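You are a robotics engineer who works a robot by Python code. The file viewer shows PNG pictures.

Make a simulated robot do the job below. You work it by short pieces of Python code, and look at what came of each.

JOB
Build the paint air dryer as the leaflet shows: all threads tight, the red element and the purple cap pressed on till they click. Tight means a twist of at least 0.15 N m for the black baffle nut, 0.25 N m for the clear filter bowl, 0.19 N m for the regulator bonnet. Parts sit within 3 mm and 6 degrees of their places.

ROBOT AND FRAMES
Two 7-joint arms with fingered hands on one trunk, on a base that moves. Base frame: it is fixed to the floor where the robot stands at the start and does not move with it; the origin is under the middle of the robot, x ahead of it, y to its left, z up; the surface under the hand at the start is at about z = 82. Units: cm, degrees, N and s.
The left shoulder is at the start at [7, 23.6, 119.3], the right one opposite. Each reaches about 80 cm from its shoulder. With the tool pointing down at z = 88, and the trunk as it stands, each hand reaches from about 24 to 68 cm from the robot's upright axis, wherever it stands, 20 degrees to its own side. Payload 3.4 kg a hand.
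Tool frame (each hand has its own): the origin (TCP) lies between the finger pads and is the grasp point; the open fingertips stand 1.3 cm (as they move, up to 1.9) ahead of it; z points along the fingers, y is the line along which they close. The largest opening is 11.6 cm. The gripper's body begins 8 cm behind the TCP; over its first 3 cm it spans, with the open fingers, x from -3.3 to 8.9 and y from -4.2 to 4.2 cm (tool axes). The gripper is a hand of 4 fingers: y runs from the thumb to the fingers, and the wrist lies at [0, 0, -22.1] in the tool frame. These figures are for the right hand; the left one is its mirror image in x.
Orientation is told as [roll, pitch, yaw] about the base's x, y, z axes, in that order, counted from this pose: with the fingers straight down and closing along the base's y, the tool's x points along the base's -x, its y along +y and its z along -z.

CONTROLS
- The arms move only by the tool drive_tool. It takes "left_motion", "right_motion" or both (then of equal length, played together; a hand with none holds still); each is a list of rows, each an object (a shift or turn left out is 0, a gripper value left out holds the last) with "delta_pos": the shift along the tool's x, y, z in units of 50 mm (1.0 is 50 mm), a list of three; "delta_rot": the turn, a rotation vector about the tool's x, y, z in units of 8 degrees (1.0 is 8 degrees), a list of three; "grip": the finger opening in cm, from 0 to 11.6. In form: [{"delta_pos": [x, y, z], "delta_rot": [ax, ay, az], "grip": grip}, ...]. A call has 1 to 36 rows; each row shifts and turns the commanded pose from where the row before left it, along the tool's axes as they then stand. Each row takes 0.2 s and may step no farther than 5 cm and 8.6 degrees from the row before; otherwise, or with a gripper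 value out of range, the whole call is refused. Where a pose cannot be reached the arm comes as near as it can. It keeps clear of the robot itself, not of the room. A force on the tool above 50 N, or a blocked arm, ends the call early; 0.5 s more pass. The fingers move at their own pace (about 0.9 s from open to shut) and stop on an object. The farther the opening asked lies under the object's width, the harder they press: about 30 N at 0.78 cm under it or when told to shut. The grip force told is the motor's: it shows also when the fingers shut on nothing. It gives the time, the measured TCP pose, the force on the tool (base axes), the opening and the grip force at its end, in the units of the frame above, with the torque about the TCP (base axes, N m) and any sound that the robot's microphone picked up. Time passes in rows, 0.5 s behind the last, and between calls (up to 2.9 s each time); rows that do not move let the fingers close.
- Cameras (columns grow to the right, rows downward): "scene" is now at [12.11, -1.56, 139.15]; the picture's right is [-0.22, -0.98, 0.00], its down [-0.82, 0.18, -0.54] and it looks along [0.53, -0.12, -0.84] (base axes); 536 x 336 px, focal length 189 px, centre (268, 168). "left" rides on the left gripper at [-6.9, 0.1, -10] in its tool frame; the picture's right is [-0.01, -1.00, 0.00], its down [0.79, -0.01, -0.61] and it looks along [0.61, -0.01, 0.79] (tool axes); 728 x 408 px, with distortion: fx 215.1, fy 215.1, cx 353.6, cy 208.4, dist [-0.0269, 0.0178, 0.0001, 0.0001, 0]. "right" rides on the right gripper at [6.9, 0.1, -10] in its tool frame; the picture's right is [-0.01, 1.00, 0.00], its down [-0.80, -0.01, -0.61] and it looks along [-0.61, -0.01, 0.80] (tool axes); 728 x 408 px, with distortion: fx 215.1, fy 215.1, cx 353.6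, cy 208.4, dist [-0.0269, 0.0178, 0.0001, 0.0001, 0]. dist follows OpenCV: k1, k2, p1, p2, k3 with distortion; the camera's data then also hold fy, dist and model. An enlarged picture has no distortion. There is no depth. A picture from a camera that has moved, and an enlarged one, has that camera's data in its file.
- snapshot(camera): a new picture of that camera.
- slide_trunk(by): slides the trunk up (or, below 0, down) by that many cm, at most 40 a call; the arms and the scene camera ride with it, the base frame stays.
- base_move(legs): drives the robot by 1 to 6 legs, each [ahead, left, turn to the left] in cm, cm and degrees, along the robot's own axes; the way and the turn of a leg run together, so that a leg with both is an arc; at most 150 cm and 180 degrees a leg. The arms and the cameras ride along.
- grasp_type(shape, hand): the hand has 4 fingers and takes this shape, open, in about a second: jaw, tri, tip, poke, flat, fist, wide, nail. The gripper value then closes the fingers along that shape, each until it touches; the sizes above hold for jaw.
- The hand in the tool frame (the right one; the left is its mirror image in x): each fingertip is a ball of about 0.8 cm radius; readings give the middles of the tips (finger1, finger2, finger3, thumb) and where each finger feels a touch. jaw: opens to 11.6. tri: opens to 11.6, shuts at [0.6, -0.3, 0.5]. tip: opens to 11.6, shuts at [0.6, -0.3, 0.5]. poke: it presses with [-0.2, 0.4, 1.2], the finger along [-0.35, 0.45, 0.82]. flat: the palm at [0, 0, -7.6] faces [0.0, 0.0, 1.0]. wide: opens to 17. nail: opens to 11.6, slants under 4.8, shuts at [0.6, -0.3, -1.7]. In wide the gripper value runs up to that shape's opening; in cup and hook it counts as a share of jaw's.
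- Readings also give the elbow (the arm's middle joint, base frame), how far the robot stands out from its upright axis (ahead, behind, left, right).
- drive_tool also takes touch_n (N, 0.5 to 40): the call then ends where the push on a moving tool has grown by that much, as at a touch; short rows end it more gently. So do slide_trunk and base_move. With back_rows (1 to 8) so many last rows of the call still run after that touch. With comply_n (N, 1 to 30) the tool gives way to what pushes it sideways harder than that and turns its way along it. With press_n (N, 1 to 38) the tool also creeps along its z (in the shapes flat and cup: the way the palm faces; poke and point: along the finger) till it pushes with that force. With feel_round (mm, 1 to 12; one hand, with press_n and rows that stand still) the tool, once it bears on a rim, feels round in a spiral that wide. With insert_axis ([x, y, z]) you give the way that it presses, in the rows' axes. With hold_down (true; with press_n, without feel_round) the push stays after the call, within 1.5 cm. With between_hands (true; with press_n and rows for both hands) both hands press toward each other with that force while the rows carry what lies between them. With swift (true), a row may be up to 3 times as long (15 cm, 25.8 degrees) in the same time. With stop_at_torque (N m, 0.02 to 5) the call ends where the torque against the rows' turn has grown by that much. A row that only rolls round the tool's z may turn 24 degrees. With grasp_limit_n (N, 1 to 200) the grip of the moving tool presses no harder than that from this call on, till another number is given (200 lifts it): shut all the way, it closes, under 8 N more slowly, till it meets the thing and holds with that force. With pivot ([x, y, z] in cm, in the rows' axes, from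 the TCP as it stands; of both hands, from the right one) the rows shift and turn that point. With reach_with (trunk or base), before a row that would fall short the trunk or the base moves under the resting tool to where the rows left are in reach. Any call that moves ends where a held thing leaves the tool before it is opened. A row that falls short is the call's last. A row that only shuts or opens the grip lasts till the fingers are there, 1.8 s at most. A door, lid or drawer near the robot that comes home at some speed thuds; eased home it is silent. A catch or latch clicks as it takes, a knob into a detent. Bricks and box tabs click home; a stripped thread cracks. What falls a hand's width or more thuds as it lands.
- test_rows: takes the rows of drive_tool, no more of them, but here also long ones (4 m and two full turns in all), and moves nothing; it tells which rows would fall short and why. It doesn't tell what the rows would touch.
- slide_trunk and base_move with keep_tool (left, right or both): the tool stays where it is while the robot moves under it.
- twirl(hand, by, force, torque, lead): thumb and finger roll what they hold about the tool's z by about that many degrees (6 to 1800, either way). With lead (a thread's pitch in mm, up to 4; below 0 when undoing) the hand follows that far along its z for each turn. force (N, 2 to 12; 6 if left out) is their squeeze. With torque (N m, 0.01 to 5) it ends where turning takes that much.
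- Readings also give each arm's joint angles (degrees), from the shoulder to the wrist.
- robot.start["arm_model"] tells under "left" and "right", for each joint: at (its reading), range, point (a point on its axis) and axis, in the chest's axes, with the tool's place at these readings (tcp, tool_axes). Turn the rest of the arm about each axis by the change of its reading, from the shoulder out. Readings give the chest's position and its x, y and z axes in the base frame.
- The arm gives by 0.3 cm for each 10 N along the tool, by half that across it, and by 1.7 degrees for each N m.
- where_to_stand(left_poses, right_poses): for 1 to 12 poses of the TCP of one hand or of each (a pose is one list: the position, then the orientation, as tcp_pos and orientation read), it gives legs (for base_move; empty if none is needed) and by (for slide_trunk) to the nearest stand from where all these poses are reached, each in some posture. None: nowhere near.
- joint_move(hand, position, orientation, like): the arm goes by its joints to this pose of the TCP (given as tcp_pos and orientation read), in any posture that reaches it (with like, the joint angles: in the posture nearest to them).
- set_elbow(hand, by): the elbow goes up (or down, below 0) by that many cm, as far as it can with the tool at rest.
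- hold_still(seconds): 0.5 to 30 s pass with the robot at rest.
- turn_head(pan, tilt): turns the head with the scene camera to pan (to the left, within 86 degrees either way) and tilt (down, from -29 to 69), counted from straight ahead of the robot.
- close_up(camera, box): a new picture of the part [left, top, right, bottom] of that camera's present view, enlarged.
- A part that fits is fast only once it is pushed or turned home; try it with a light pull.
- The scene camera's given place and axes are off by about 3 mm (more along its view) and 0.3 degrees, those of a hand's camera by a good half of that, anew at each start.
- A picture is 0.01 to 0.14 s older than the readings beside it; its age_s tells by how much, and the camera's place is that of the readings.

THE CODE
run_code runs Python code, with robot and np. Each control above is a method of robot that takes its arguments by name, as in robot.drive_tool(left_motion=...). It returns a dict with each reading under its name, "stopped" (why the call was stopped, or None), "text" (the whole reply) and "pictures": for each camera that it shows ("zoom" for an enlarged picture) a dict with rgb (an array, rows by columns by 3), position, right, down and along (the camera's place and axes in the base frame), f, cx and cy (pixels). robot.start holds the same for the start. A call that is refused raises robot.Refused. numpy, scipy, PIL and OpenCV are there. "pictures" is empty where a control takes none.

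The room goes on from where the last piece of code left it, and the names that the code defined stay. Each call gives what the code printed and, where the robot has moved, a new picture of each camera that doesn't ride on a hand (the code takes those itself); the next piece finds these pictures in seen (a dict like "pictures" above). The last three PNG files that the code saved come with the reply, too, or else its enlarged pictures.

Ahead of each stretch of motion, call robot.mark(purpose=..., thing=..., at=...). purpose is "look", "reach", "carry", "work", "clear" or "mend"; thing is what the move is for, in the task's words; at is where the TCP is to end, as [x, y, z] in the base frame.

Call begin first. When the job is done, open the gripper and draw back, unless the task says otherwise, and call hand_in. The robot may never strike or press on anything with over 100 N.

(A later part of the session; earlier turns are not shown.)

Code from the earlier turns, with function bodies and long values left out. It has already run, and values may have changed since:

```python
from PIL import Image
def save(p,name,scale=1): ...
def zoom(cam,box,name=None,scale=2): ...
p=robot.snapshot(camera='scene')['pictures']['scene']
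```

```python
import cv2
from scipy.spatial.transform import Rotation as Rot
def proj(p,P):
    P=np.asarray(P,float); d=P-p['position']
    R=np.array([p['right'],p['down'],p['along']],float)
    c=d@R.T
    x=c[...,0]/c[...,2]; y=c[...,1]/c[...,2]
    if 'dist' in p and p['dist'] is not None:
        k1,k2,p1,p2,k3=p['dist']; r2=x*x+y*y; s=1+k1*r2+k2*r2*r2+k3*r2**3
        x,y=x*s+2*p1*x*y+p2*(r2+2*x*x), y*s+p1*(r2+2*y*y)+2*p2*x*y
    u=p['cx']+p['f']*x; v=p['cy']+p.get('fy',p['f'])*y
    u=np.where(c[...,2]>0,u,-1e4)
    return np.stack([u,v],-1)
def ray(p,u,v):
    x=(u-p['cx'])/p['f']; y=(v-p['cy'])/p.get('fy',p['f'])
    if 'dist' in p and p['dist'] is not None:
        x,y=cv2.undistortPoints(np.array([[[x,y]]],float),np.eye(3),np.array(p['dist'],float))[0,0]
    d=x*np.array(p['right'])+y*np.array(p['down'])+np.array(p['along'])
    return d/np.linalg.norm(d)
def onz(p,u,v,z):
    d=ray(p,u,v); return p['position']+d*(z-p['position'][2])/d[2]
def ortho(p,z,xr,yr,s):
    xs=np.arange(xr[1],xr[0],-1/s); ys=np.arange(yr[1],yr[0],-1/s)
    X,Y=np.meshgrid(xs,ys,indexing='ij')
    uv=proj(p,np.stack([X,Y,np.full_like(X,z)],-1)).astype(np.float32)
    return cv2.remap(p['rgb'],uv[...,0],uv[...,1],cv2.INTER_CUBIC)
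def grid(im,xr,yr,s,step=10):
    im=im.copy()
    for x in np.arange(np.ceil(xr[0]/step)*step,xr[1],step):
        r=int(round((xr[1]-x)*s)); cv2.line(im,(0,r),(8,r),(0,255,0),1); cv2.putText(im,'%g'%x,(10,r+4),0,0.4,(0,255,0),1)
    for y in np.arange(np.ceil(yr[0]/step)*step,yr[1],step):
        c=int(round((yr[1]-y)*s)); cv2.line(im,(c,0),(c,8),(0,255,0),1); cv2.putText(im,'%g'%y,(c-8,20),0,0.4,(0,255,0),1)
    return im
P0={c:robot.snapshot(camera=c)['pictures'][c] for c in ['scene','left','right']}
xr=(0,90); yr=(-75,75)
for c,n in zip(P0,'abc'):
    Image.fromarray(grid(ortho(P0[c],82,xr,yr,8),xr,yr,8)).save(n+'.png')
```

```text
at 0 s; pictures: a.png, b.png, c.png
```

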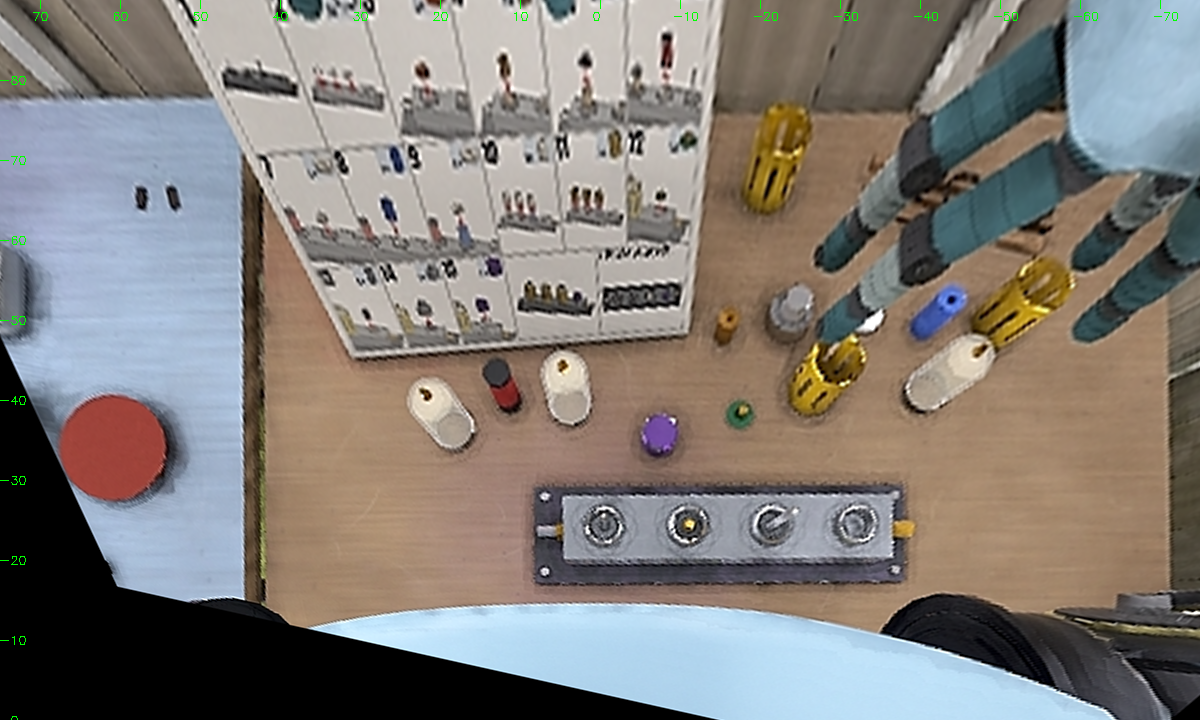

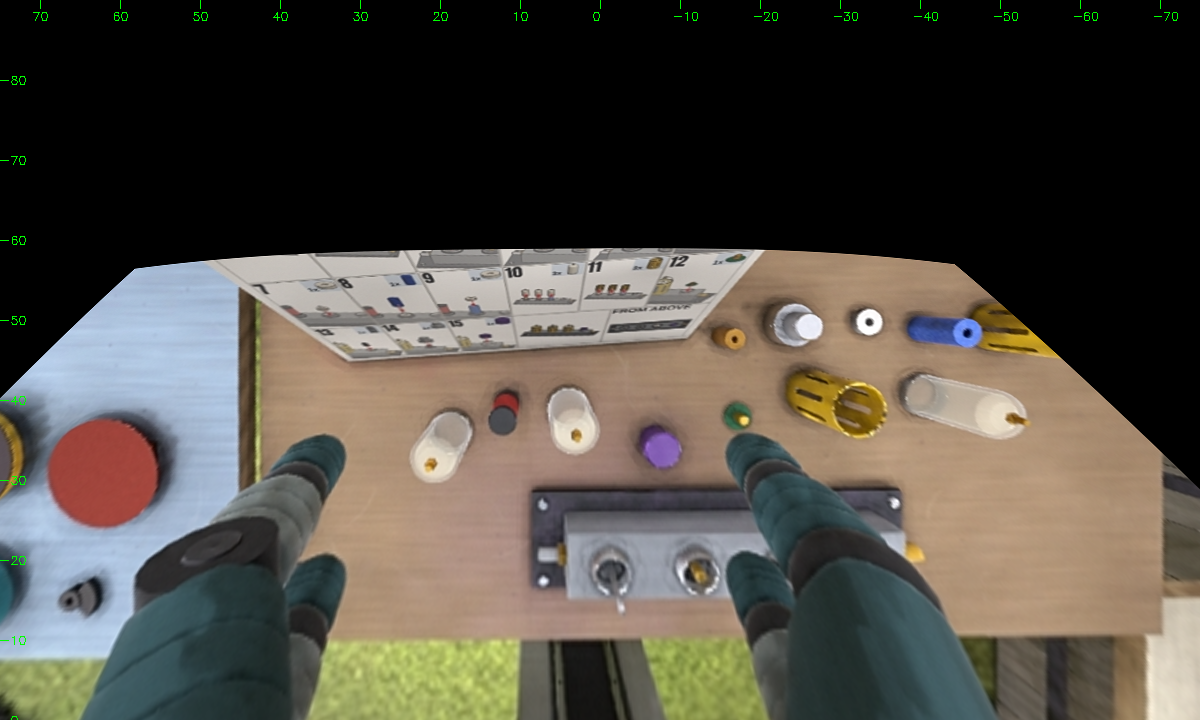

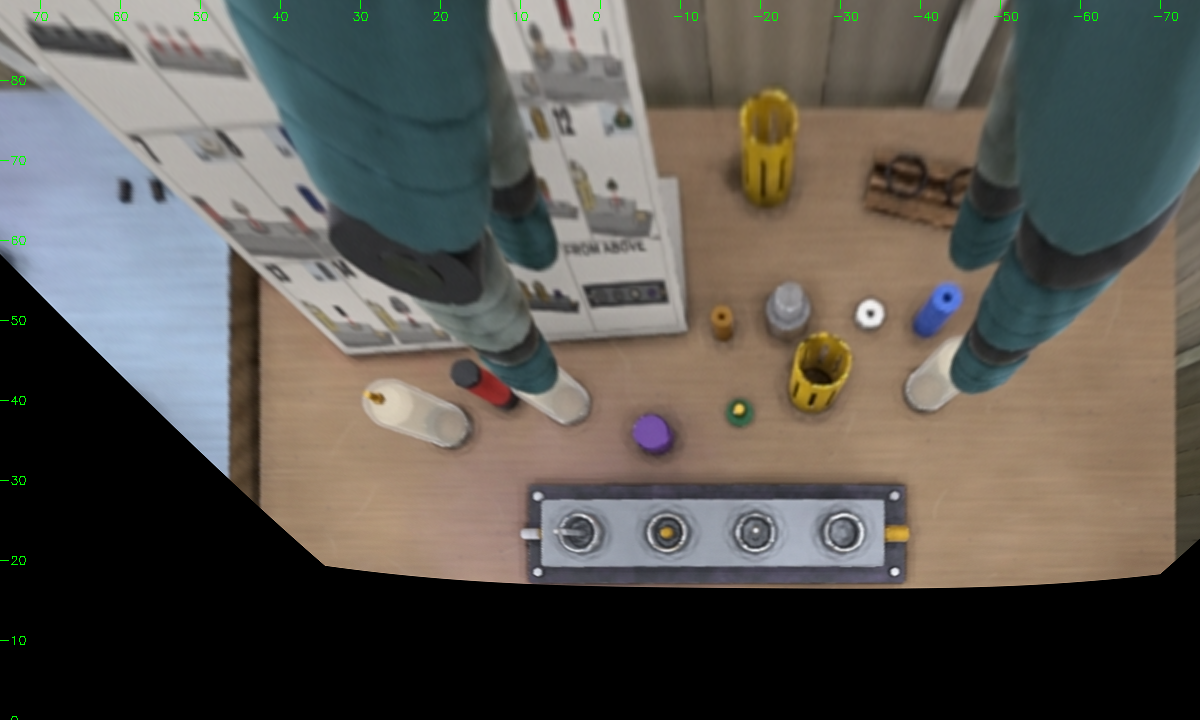

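```python
zoom('left',[520,200,728,400],'a.png',2); zoom('scene',[0,140,110,240],'b.png',2); zoom('right',[295,125,345,200],'c.png',1.5)
```

```text
at 0 s; pictures: a.png, b.png, c.png
```

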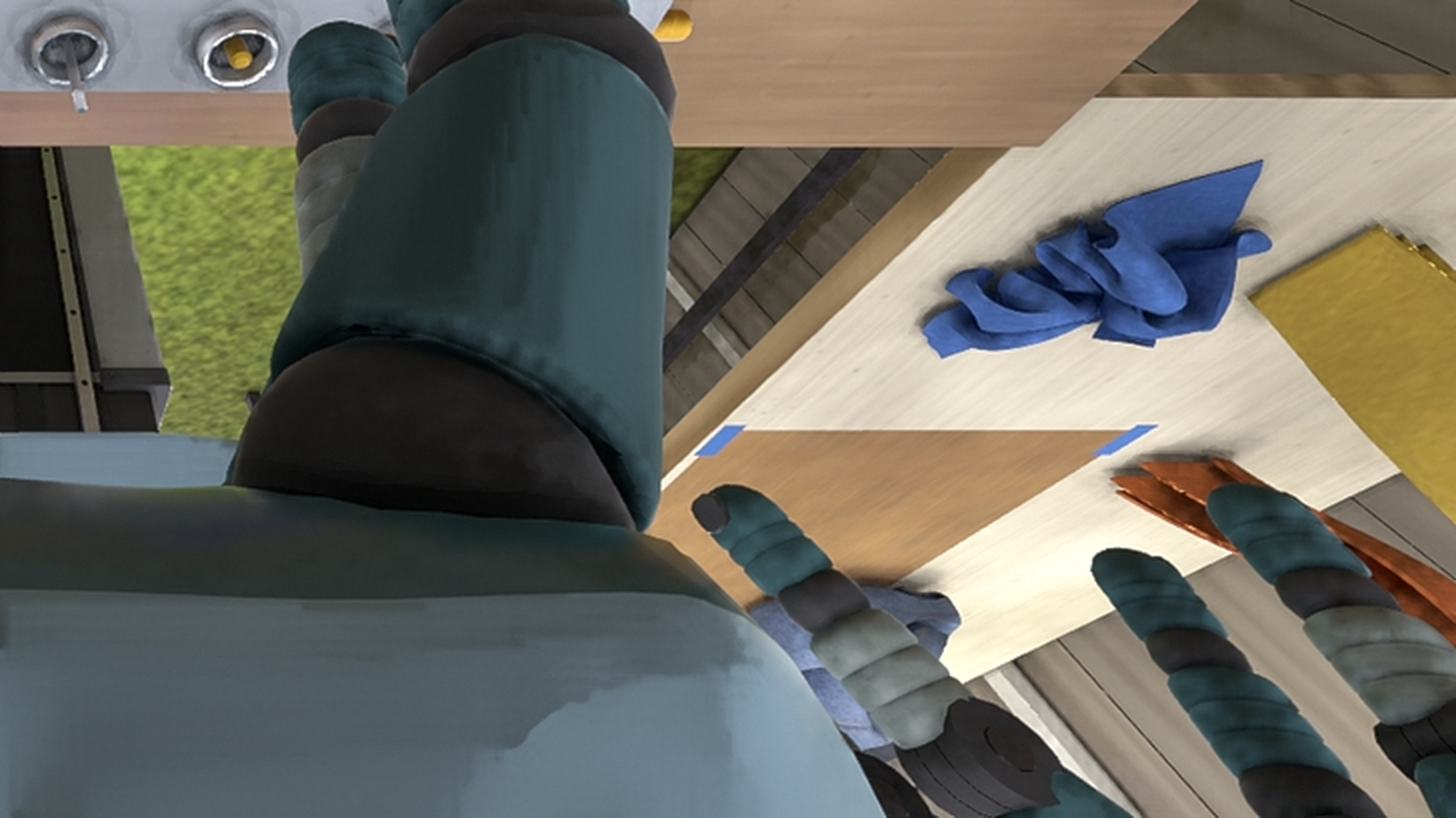

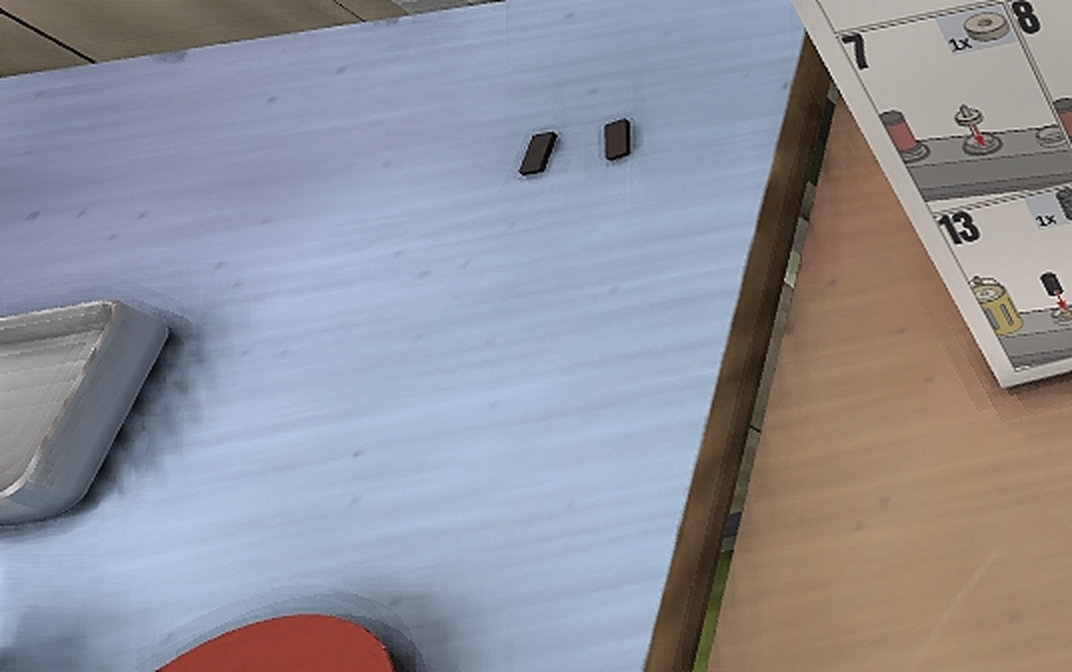

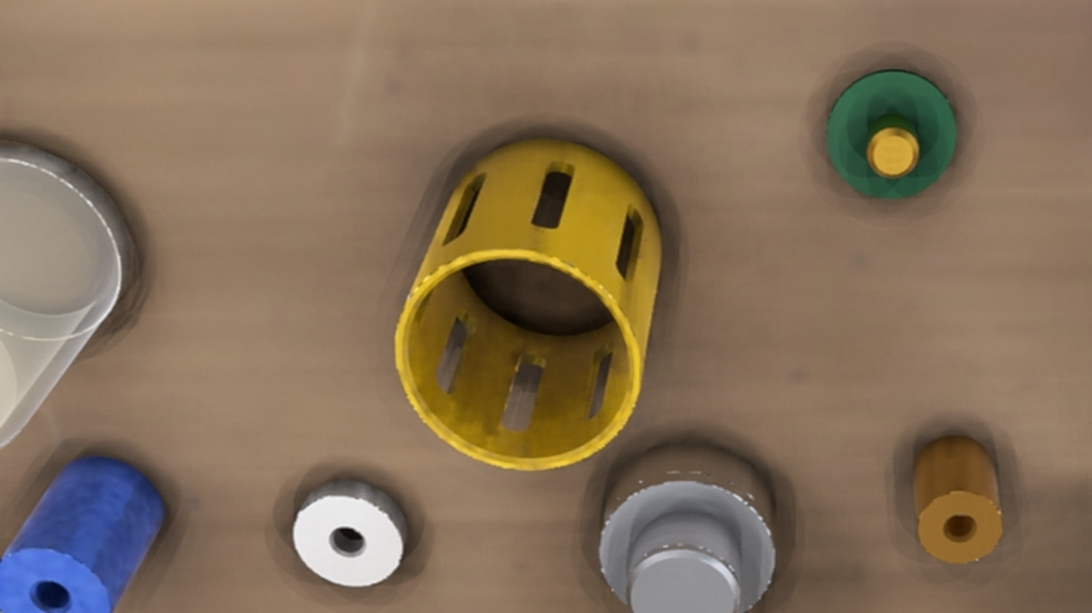

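```python
robot.mark(purpose='look',thing='orange vane, black baffle nut, spring and white disc',at=robot.start['right_tcp_pos'])
r=robot.turn_head(pan=55,tilt=42)
print(r['text'])
p=robot.snapshot(camera='scene')['pictures']['scene']; save(p,'a.png',2.5); PL=p
```

```text
clock: 1.8
left_tcp_pos: [46.73, 8.07, 116.11]
left_orientation: [-0.1, 0.0, 0.0]
left_force: [0.1, 0.0, -0.9]
left_wrist_torque: [-0.01, 0.02, 0.01]
left_opening: 11.6
left_gripper_force: 0.1
left_shape: jaw
left_fingertips: [[-1.9, 6.57, 0.56], [1.89, 6.66, 0.46], [1.89, -6.59, 0.46], [-1.92, -6.66, 0.52]]
left_joint angles: [113.5, 25.3, -86.9, 84.8, -69.6, 104.5, -27.3]
left_elbow: [30.96, 32.76, 129.89]
right_tcp_pos: [29.11, -19.25, 116.69]
right_orientation: [0.1, 0.1, 0.1]
right_force: [0.0, -0.1, -0.3]
right_wrist_torque: [-0.02, 0.0, 0.04]
right_opening: 11.59
right_gripper_force: 0.0
right_shape: jaw
right_fingertips: [[1.91, 6.62, 0.55], [-1.81, 6.59, 0.51], [-1.91, -6.62, 0.52], [1.85, -6.64, 0.47]]
right_joint angles: [9.5, 143.1, 27.6, 130.1, -27.1, 79.2, 133.0]
right_elbow: [5.63, -38.98, 142.2]
trunk travel left (down, up): [-70.0, 24.0]
robot x, y, heading: [-0.0, 0.31, -0.2]
stands out: [56.3, 26.3, 39.1, 46.3]
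chest position: [0.24, -0.08, 119.43]
chest axes: [[1.0, 0.0, -0.0021], [0.0, 1.0, 0.0004], [0.0021, -0.0004, 1.0]]
head pan, tilt: [55.1, 42.0]
at 2 s; pictures: scene, a.png
```

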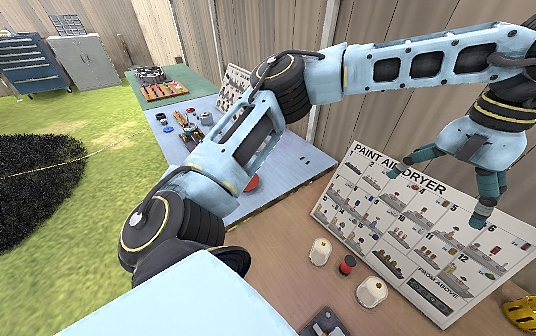

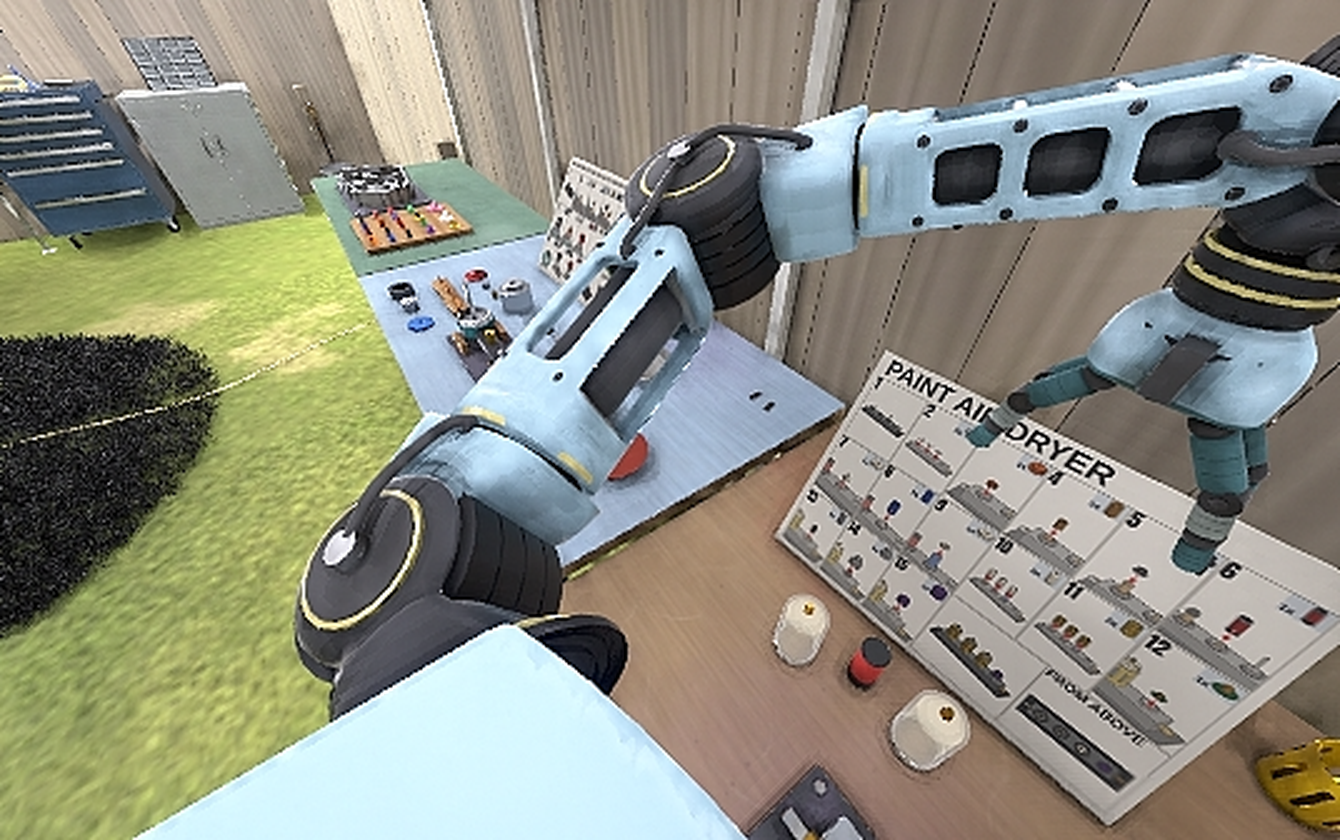

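```python
zoom('scene',[140,90,240,160],'a.png',2); zoom('scene',[215,100,305,200],'b.png',2); zoom('scene',[380,170,536,290],'c.png',2)
```

```text
at 2 s; pictures: a.png, b.png, c.png
```

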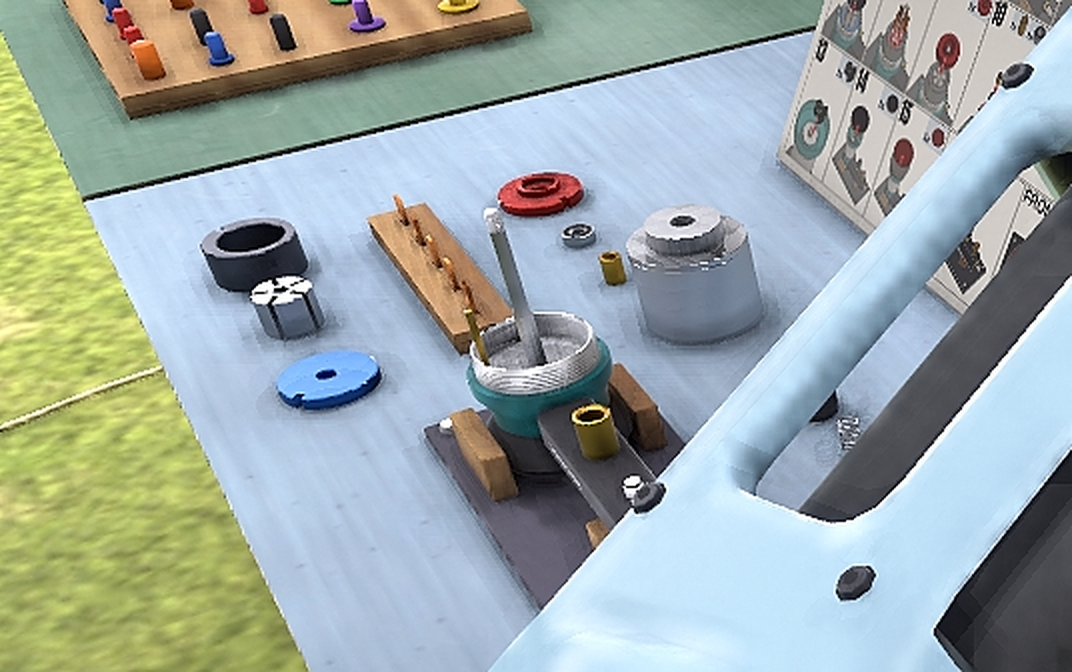

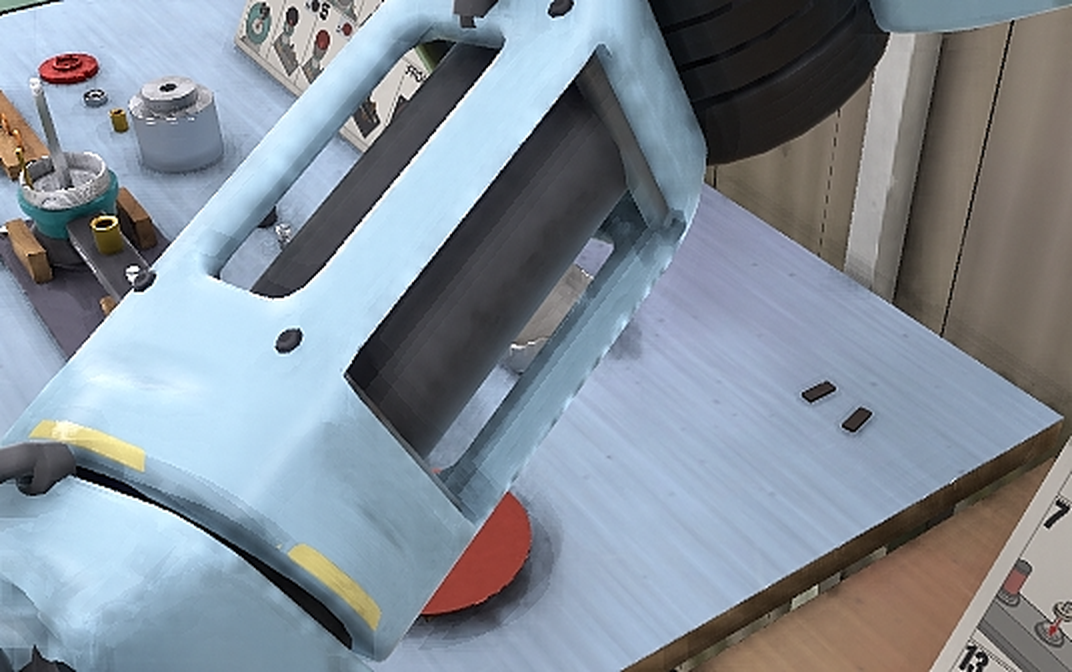

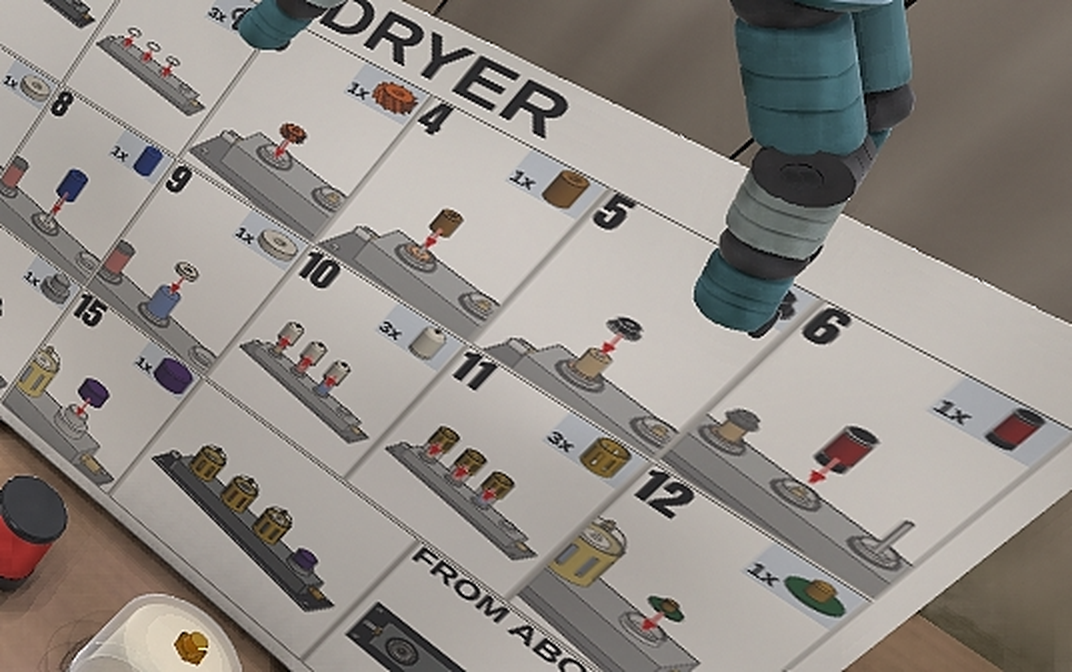

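```python
r=robot.turn_head(pan=-50,tilt=48)
p=robot.snapshot(camera='scene')['pictures']['scene']; save(p,'a.png',2.5); PR=p
print(p['position'])
Image.fromarray(grid(ortho(p,82,xr,(-100,50),8),xr,(-100,50),8)).save('b.png')
```

```text
[ 10.35  -6.09 140.33]
at 4 s; pictures: scene, a.png, b.png
```

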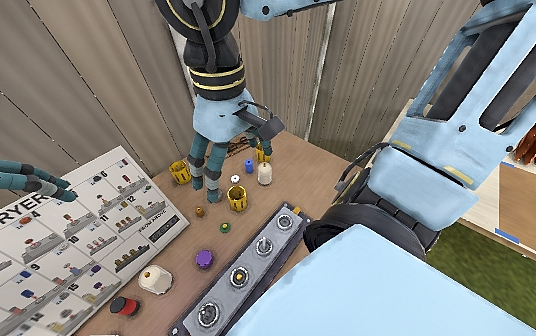

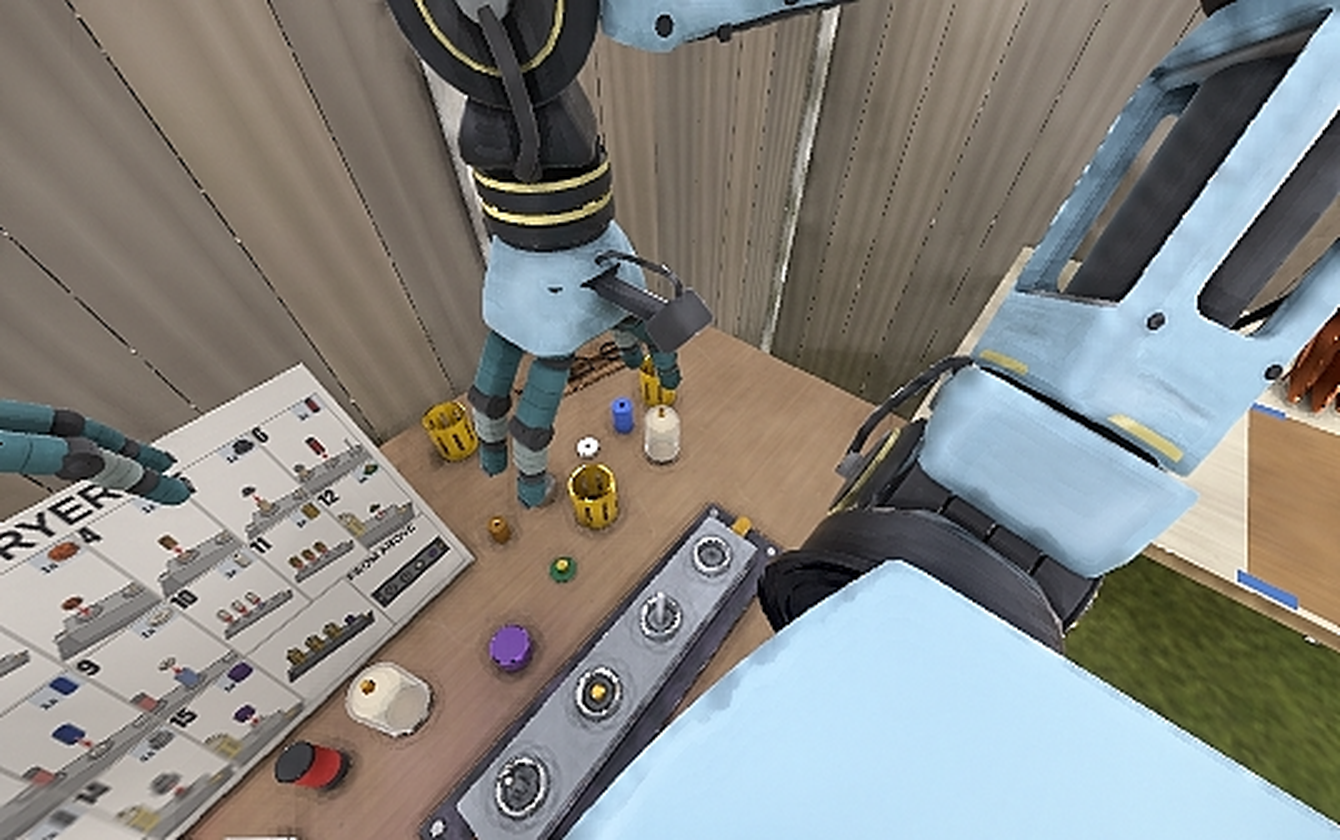

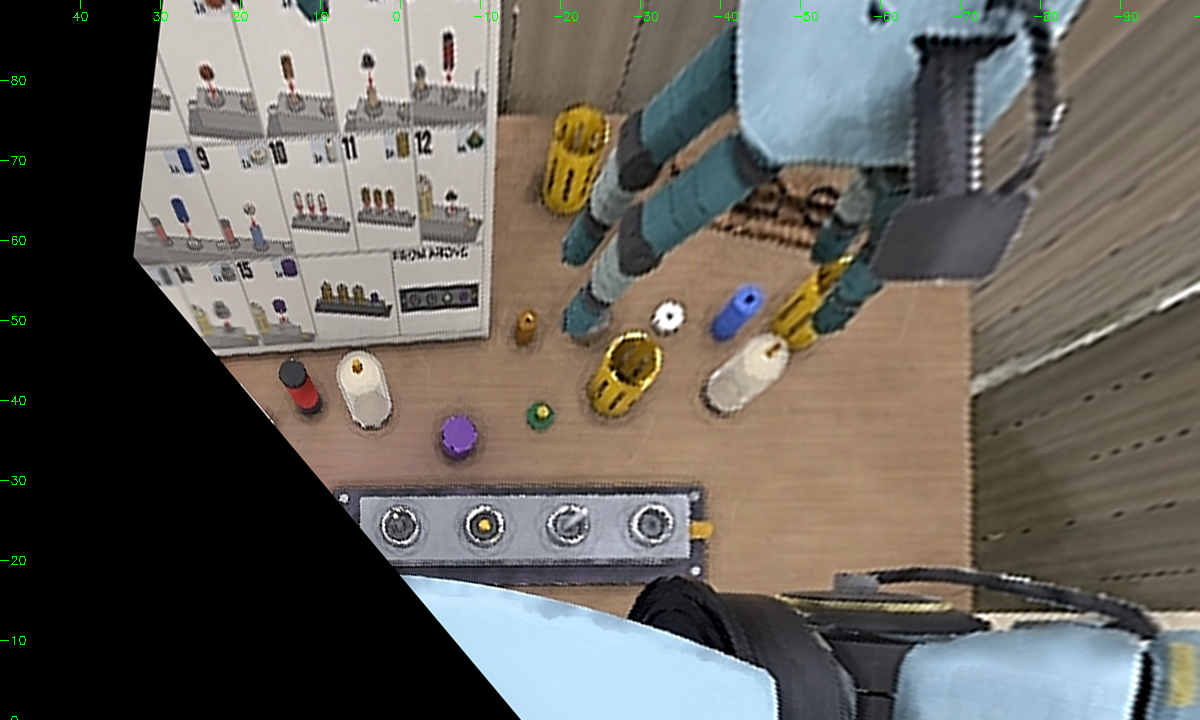

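```python
xr2=(5,80); yr2=(-75,47); s=10
ims=[ortho(p,82,xr2,yr2,s).astype(float) for p in [P0['scene'],P0['left'],P0['right'],PL,PR]]
ims=np.array(ims)
wood=np.array([160,125,102.])
nrm=ims/(ims.sum(-1,keepdims=True)+1e-6)
d=np.abs(nrm-wood/wood.sum()).sum(-1)*4+np.abs(ims.sum(-1)-wood.sum())/wood.sum()
k=d.argmin(0)
out=np.take_along_axis(ims,k[None,...,None],0)[0].astype(np.uint8)
Image.fromarray(grid(out,xr2,yr2,s)).save('a.png')
zoom('scene',[215,120,305,176],'b.png',2)
zoom('left',[220,0,560,110],'c.png',2)
```

```text
at 4 s; pictures: a.png, b.png, c.png
```

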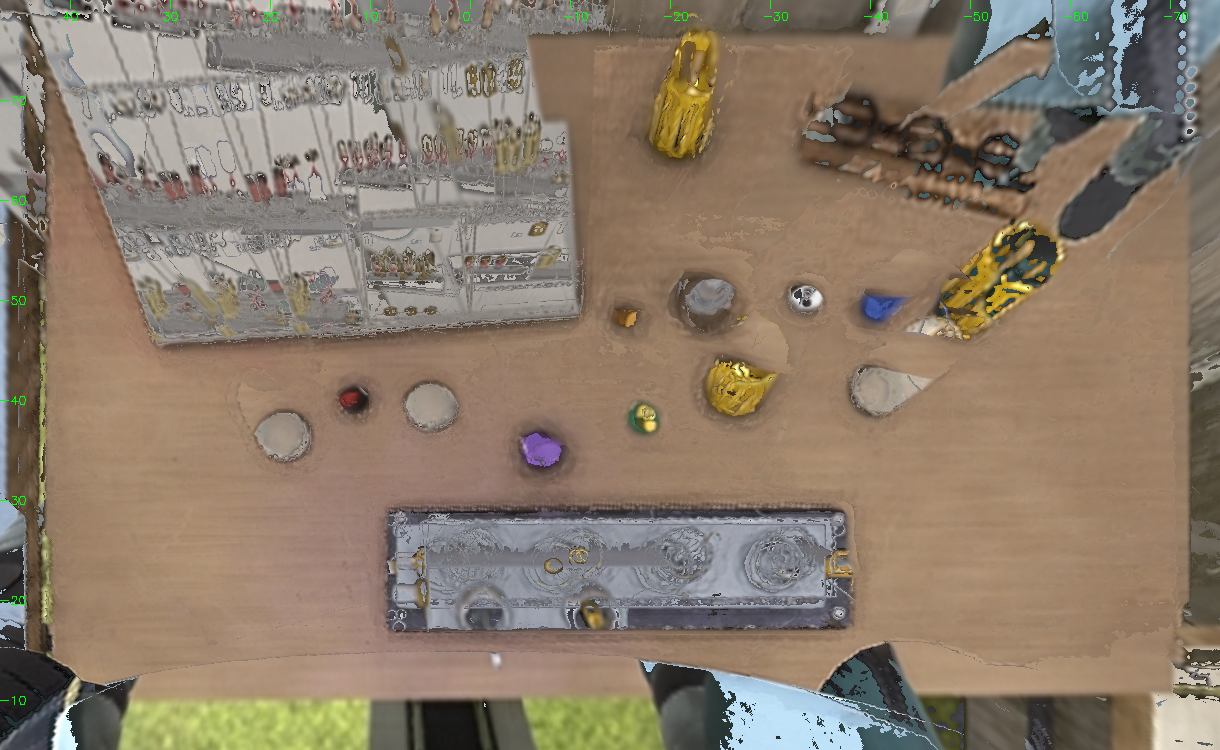

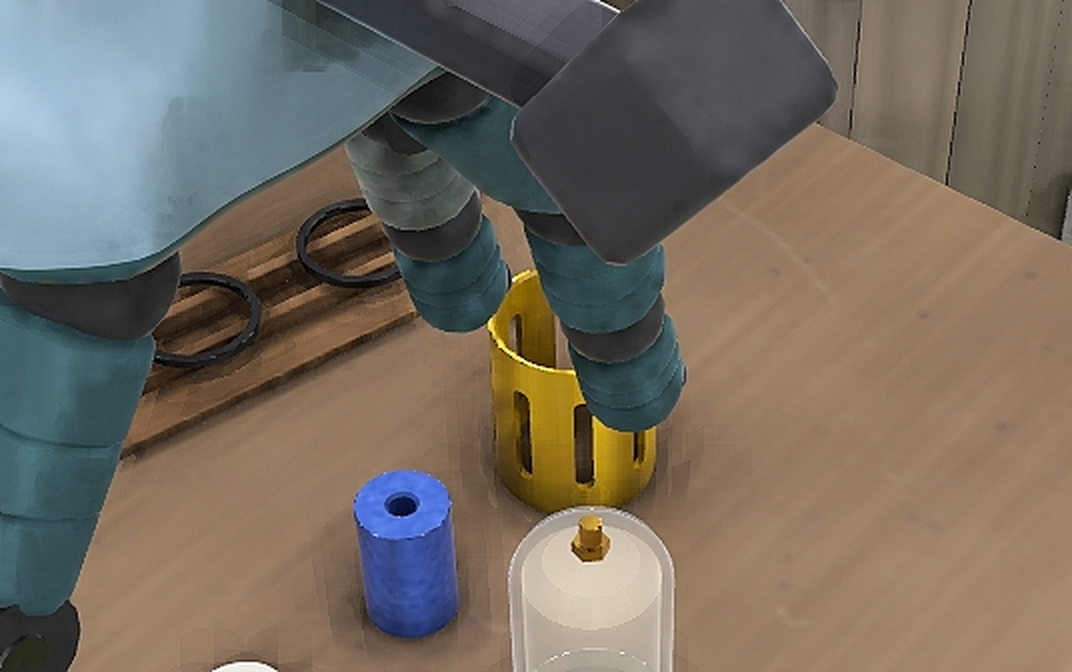

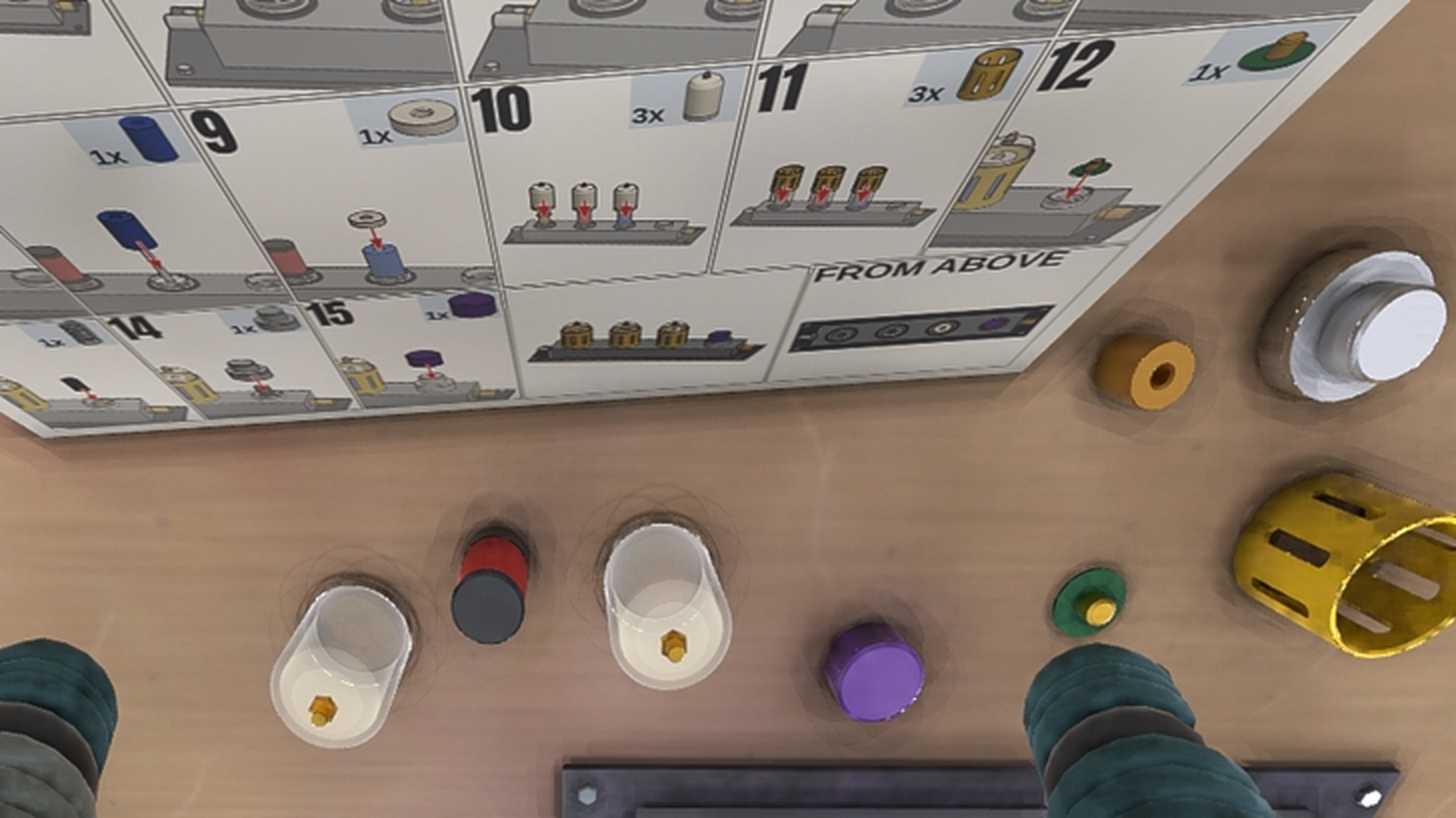

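```python
import time
def zoom_at(cam,P,half=4.0,name=None,scale=1,base=None):
    # enlarged picture around 3D point P, half-width in cm
    p=base if base is not None else robot.snapshot(camera=cam)['pictures'][cam]
    P=np.array(P,float); uv=proj(p,P); dist=np.dot(P-p['position'],p['along'])
    H,W=p['rgb'].shape[:2]
    w=max(W/12,half*p['f']/dist*W/H); h=w*H/W
    u=np.clip(uv[0],w,W-w); v=np.clip(uv[1],h,H-h)
    box=[int(round(u-w)),int(round(v-h)),int(round(u+w)),int(round(v+h))]
    return zoom(cam,box,name,scale)
PORTY=[0.3,-10,-20.4,-30.7]
Z={}
for cam in ['scene','left','right']:
    b=robot.snapshot(camera=cam)['pictures'][cam]
    for i,y in enumerate(PORTY):
        try: Z[cam,i]=zoom_at(cam,[23.3,y,88],4,base=b)
        except Exception as e: print(cam,i,e)
def tile(ims,name,ncol=2,scale=1):
    ims=[i['rgb'] if isinstance(i,dict) else i for i in ims]
    h=max(i.shape[0] for i in ims); w=max(i.shape[1] for i in ims); nr=(len(ims)+ncol-1)//ncol
    o=np.zeros((nr*h,ncol*w,3),np.uint8)
    for k,i in enumerate(ims): o[k//ncol*h:k//ncol*h+i.shape[0],k%ncol*w:k%ncol*w+i.shape[1]]=i
    im=Image.fromarray(o)
    if scale!=1: im=im.resize((int(im.width*scale),int(im.height*scale)),Image.LANCZOS)
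    im.save(name)
for cam,n in zip(['scene','left','right'],'abc'):
    tile([Z[cam,i] for i in range(4)],n+'.png')
    print(cam,[(round(Z[cam,i]['f']),round(Z[cam,i]['cx']),round(Z[cam,i]['cy'])) for i in range(4)],Z[cam,0]['along'])
```

```text
scene [(1134, 655, -672), (1134, 451, -474), (1125, 286, -279), (1134, 151, -120)] [ 0.4274 -0.5121 -0.745 ]
left [(1278, 164, 183), (1271, -103, 183), (1276, -377, 177), (1273, -639, 177)] [-0.6072 -0.0043 -0.7945]
right [(1274, -415, 1122), (1271, 0, 1119), (1272, 418, 1114), (1272, 831, 1114)] [ 0.6057 -0.0028 -0.7958]
at 4 s; pictures: a.png, b.png, c.png
```

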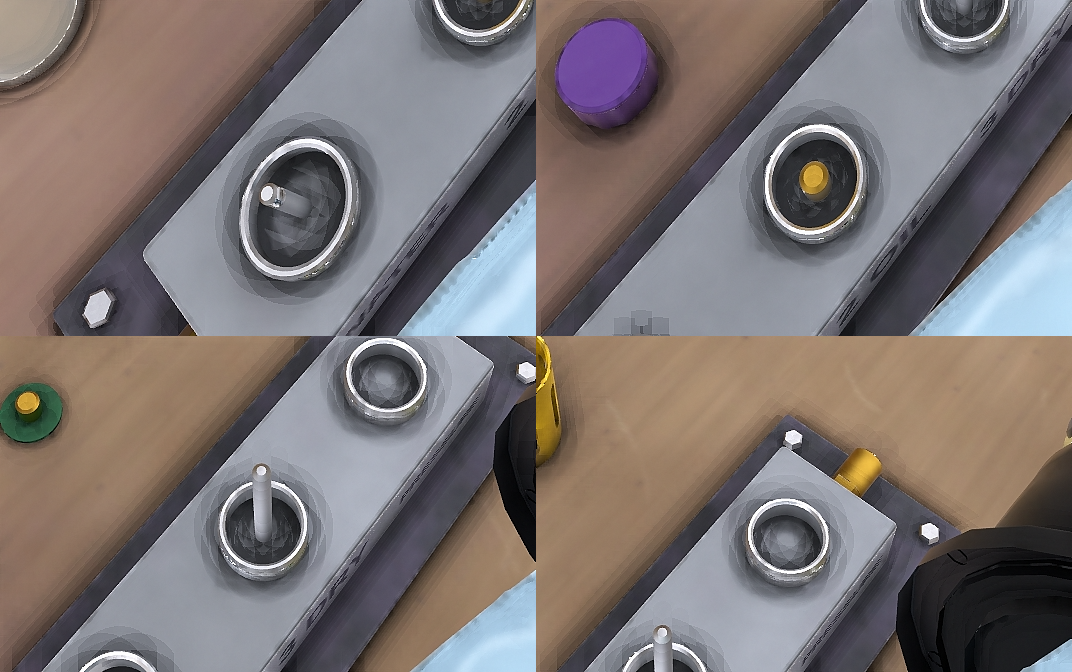

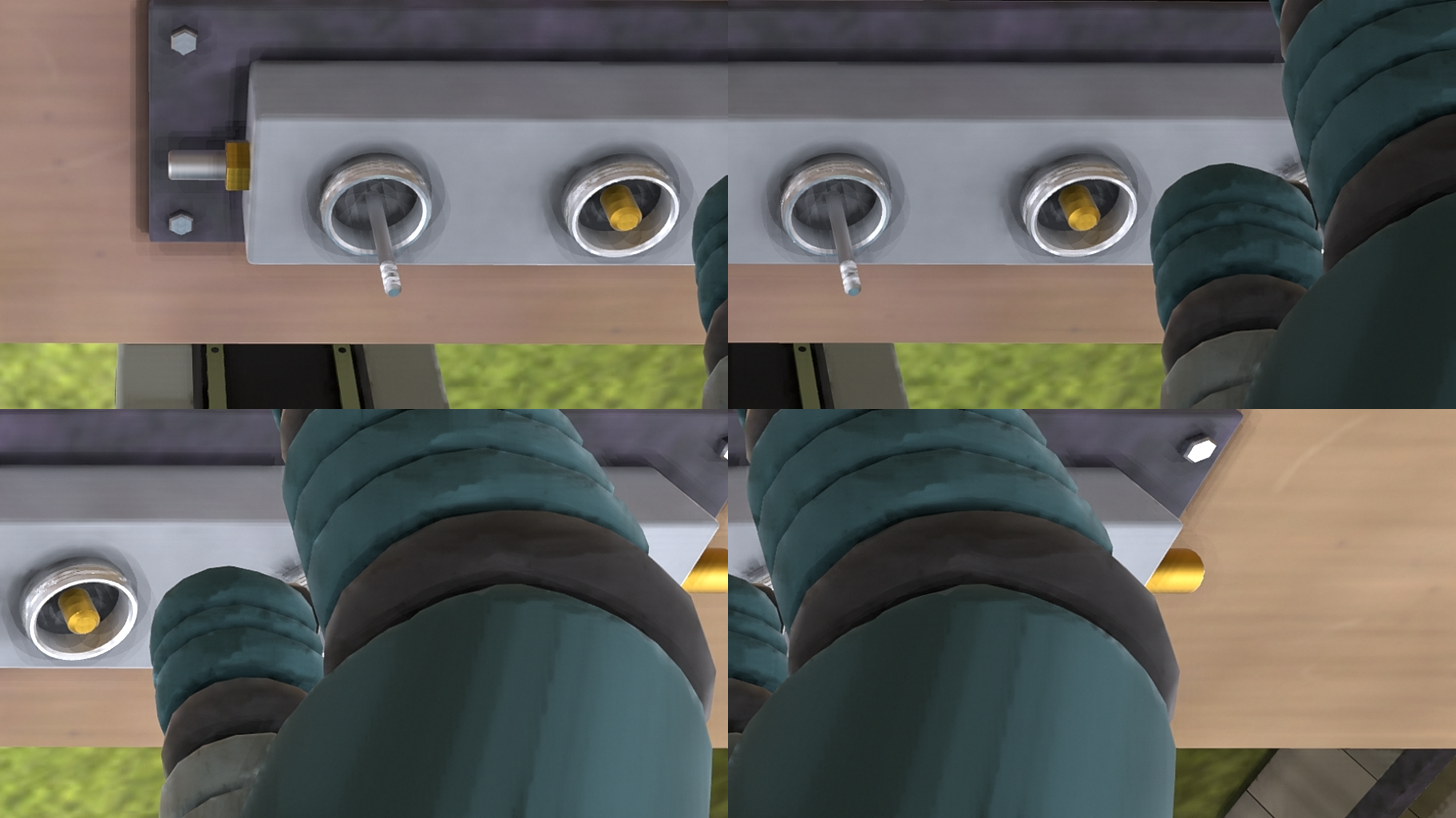

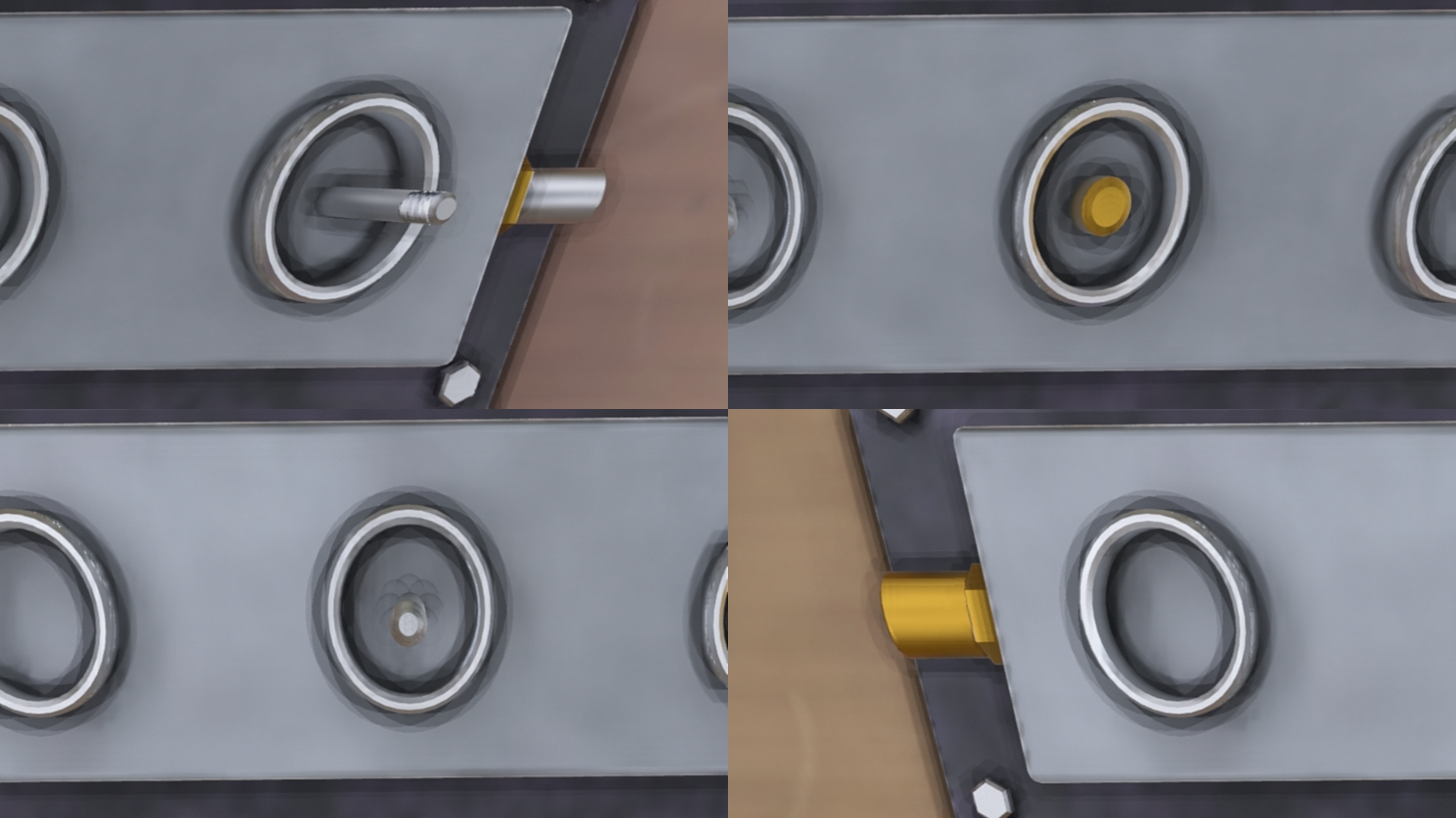

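```python
print(Z['left',0]['rgb'].shape,Z['scene',0]['rgb'].shape)
def tri(obs,verbose=True):
    A=np.zeros((3,3)); b=np.zeros(3)
    for p,u,v in obs:
        d=ray(p,u,v); M=np.eye(3)-np.outer(d,d); A+=M; b+=M@p['position']
    X=np.linalg.solve(A,b)
    if verbose:
        res=[]
        for p,u,v in obs:
            d=ray(p,u,v); e=(X-p['position']); e=e-d*(e@d); res.append(np.round(e,2).tolist())
        print(np.round(X,2),res)
    return X
tri([(Z['scene',0],267,193),(Z['left',0],392,291),(Z['right',0],444,208)])
tri([(Z['left',0],392,291),(Z['right',0],444,208)])
tri([(Z['scene',1],279,177),(Z['left',1],354,219),(Z['right',1],380,207)])
tri([(Z['left',1],354,219),(Z['right',1],380,207)])
tri([(Z['scene',2],261,133),(Z['right',2],408,214)])
# block corner near-left top
tri([(Z['scene',0],144,251),(Z['left',0],248,263),(Z['right',0],571,9)])
tri([(Z['left',0],256,120),(Z['right',0],454,362)])
tri([(Z['left',0],183,42),(Z['right',0],460,384),(Z['scene',0],97,307)])
# collar centres
tri([(Z['left',0],376,216),(Z['right',0],352,198),(Z['scene',0],297,207)])
tri([(Z['left',1],354,216),(Z['right',1],378,203),(Z['scene',1],279,181)])
```

```text
(409, 728, 3) (336, 536, 3)
[23.   -0.36 92.52] [[0.26, 0.27, 0.1], [0.04, -0.12, -0.01], [-0.31, -0.15, -0.09]]
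[23.26 -0.23 92.77] [[0.05, -0.06, -0.03], [-0.05, 0.06, 0.03]]
[23.   -9.82 88.32] [[0.26, 0.28, 0.04], [0.09, -0.15, 0.0], [-0.34, -0.13, -0.04]]
[23.25 -9.63 88.59] [[0.09, -0.11, -0.02], [-0.09, 0.11, 0.02]]
[ 23.15 -19.47  94.  ] [[0.19, 0.16, 0.01], [-0.19, -0.16, -0.01]]
[22.43  3.4  90.82] [[-2.44, 0.32, -0.67], [-0.11, -1.35, 0.22], [2.55, 1.03, 0.44]]
[26.8   4.41 87.35] [[0.07, -0.08, -0.04], [-0.07, 0.08, 0.04]]
[27.58  7.01 83.19] [[0.06, -0.14, -0.03], [-0.33, -0.1, -0.1], [0.28, 0.24, 0.14]]
[22.94 -0.34 88.22] [[0.04, -0.1, -0.01], [-0.29, -0.15, -0.08], [0.26, 0.25, 0.09]]
[22.95 -9.82 88.1 ] [[0.06, -0.09, -0.01], [-0.32, -0.12, -0.04], [0.26, 0.2, 0.05]]
at 4 s; pictures: none, as the robot has not moved
```

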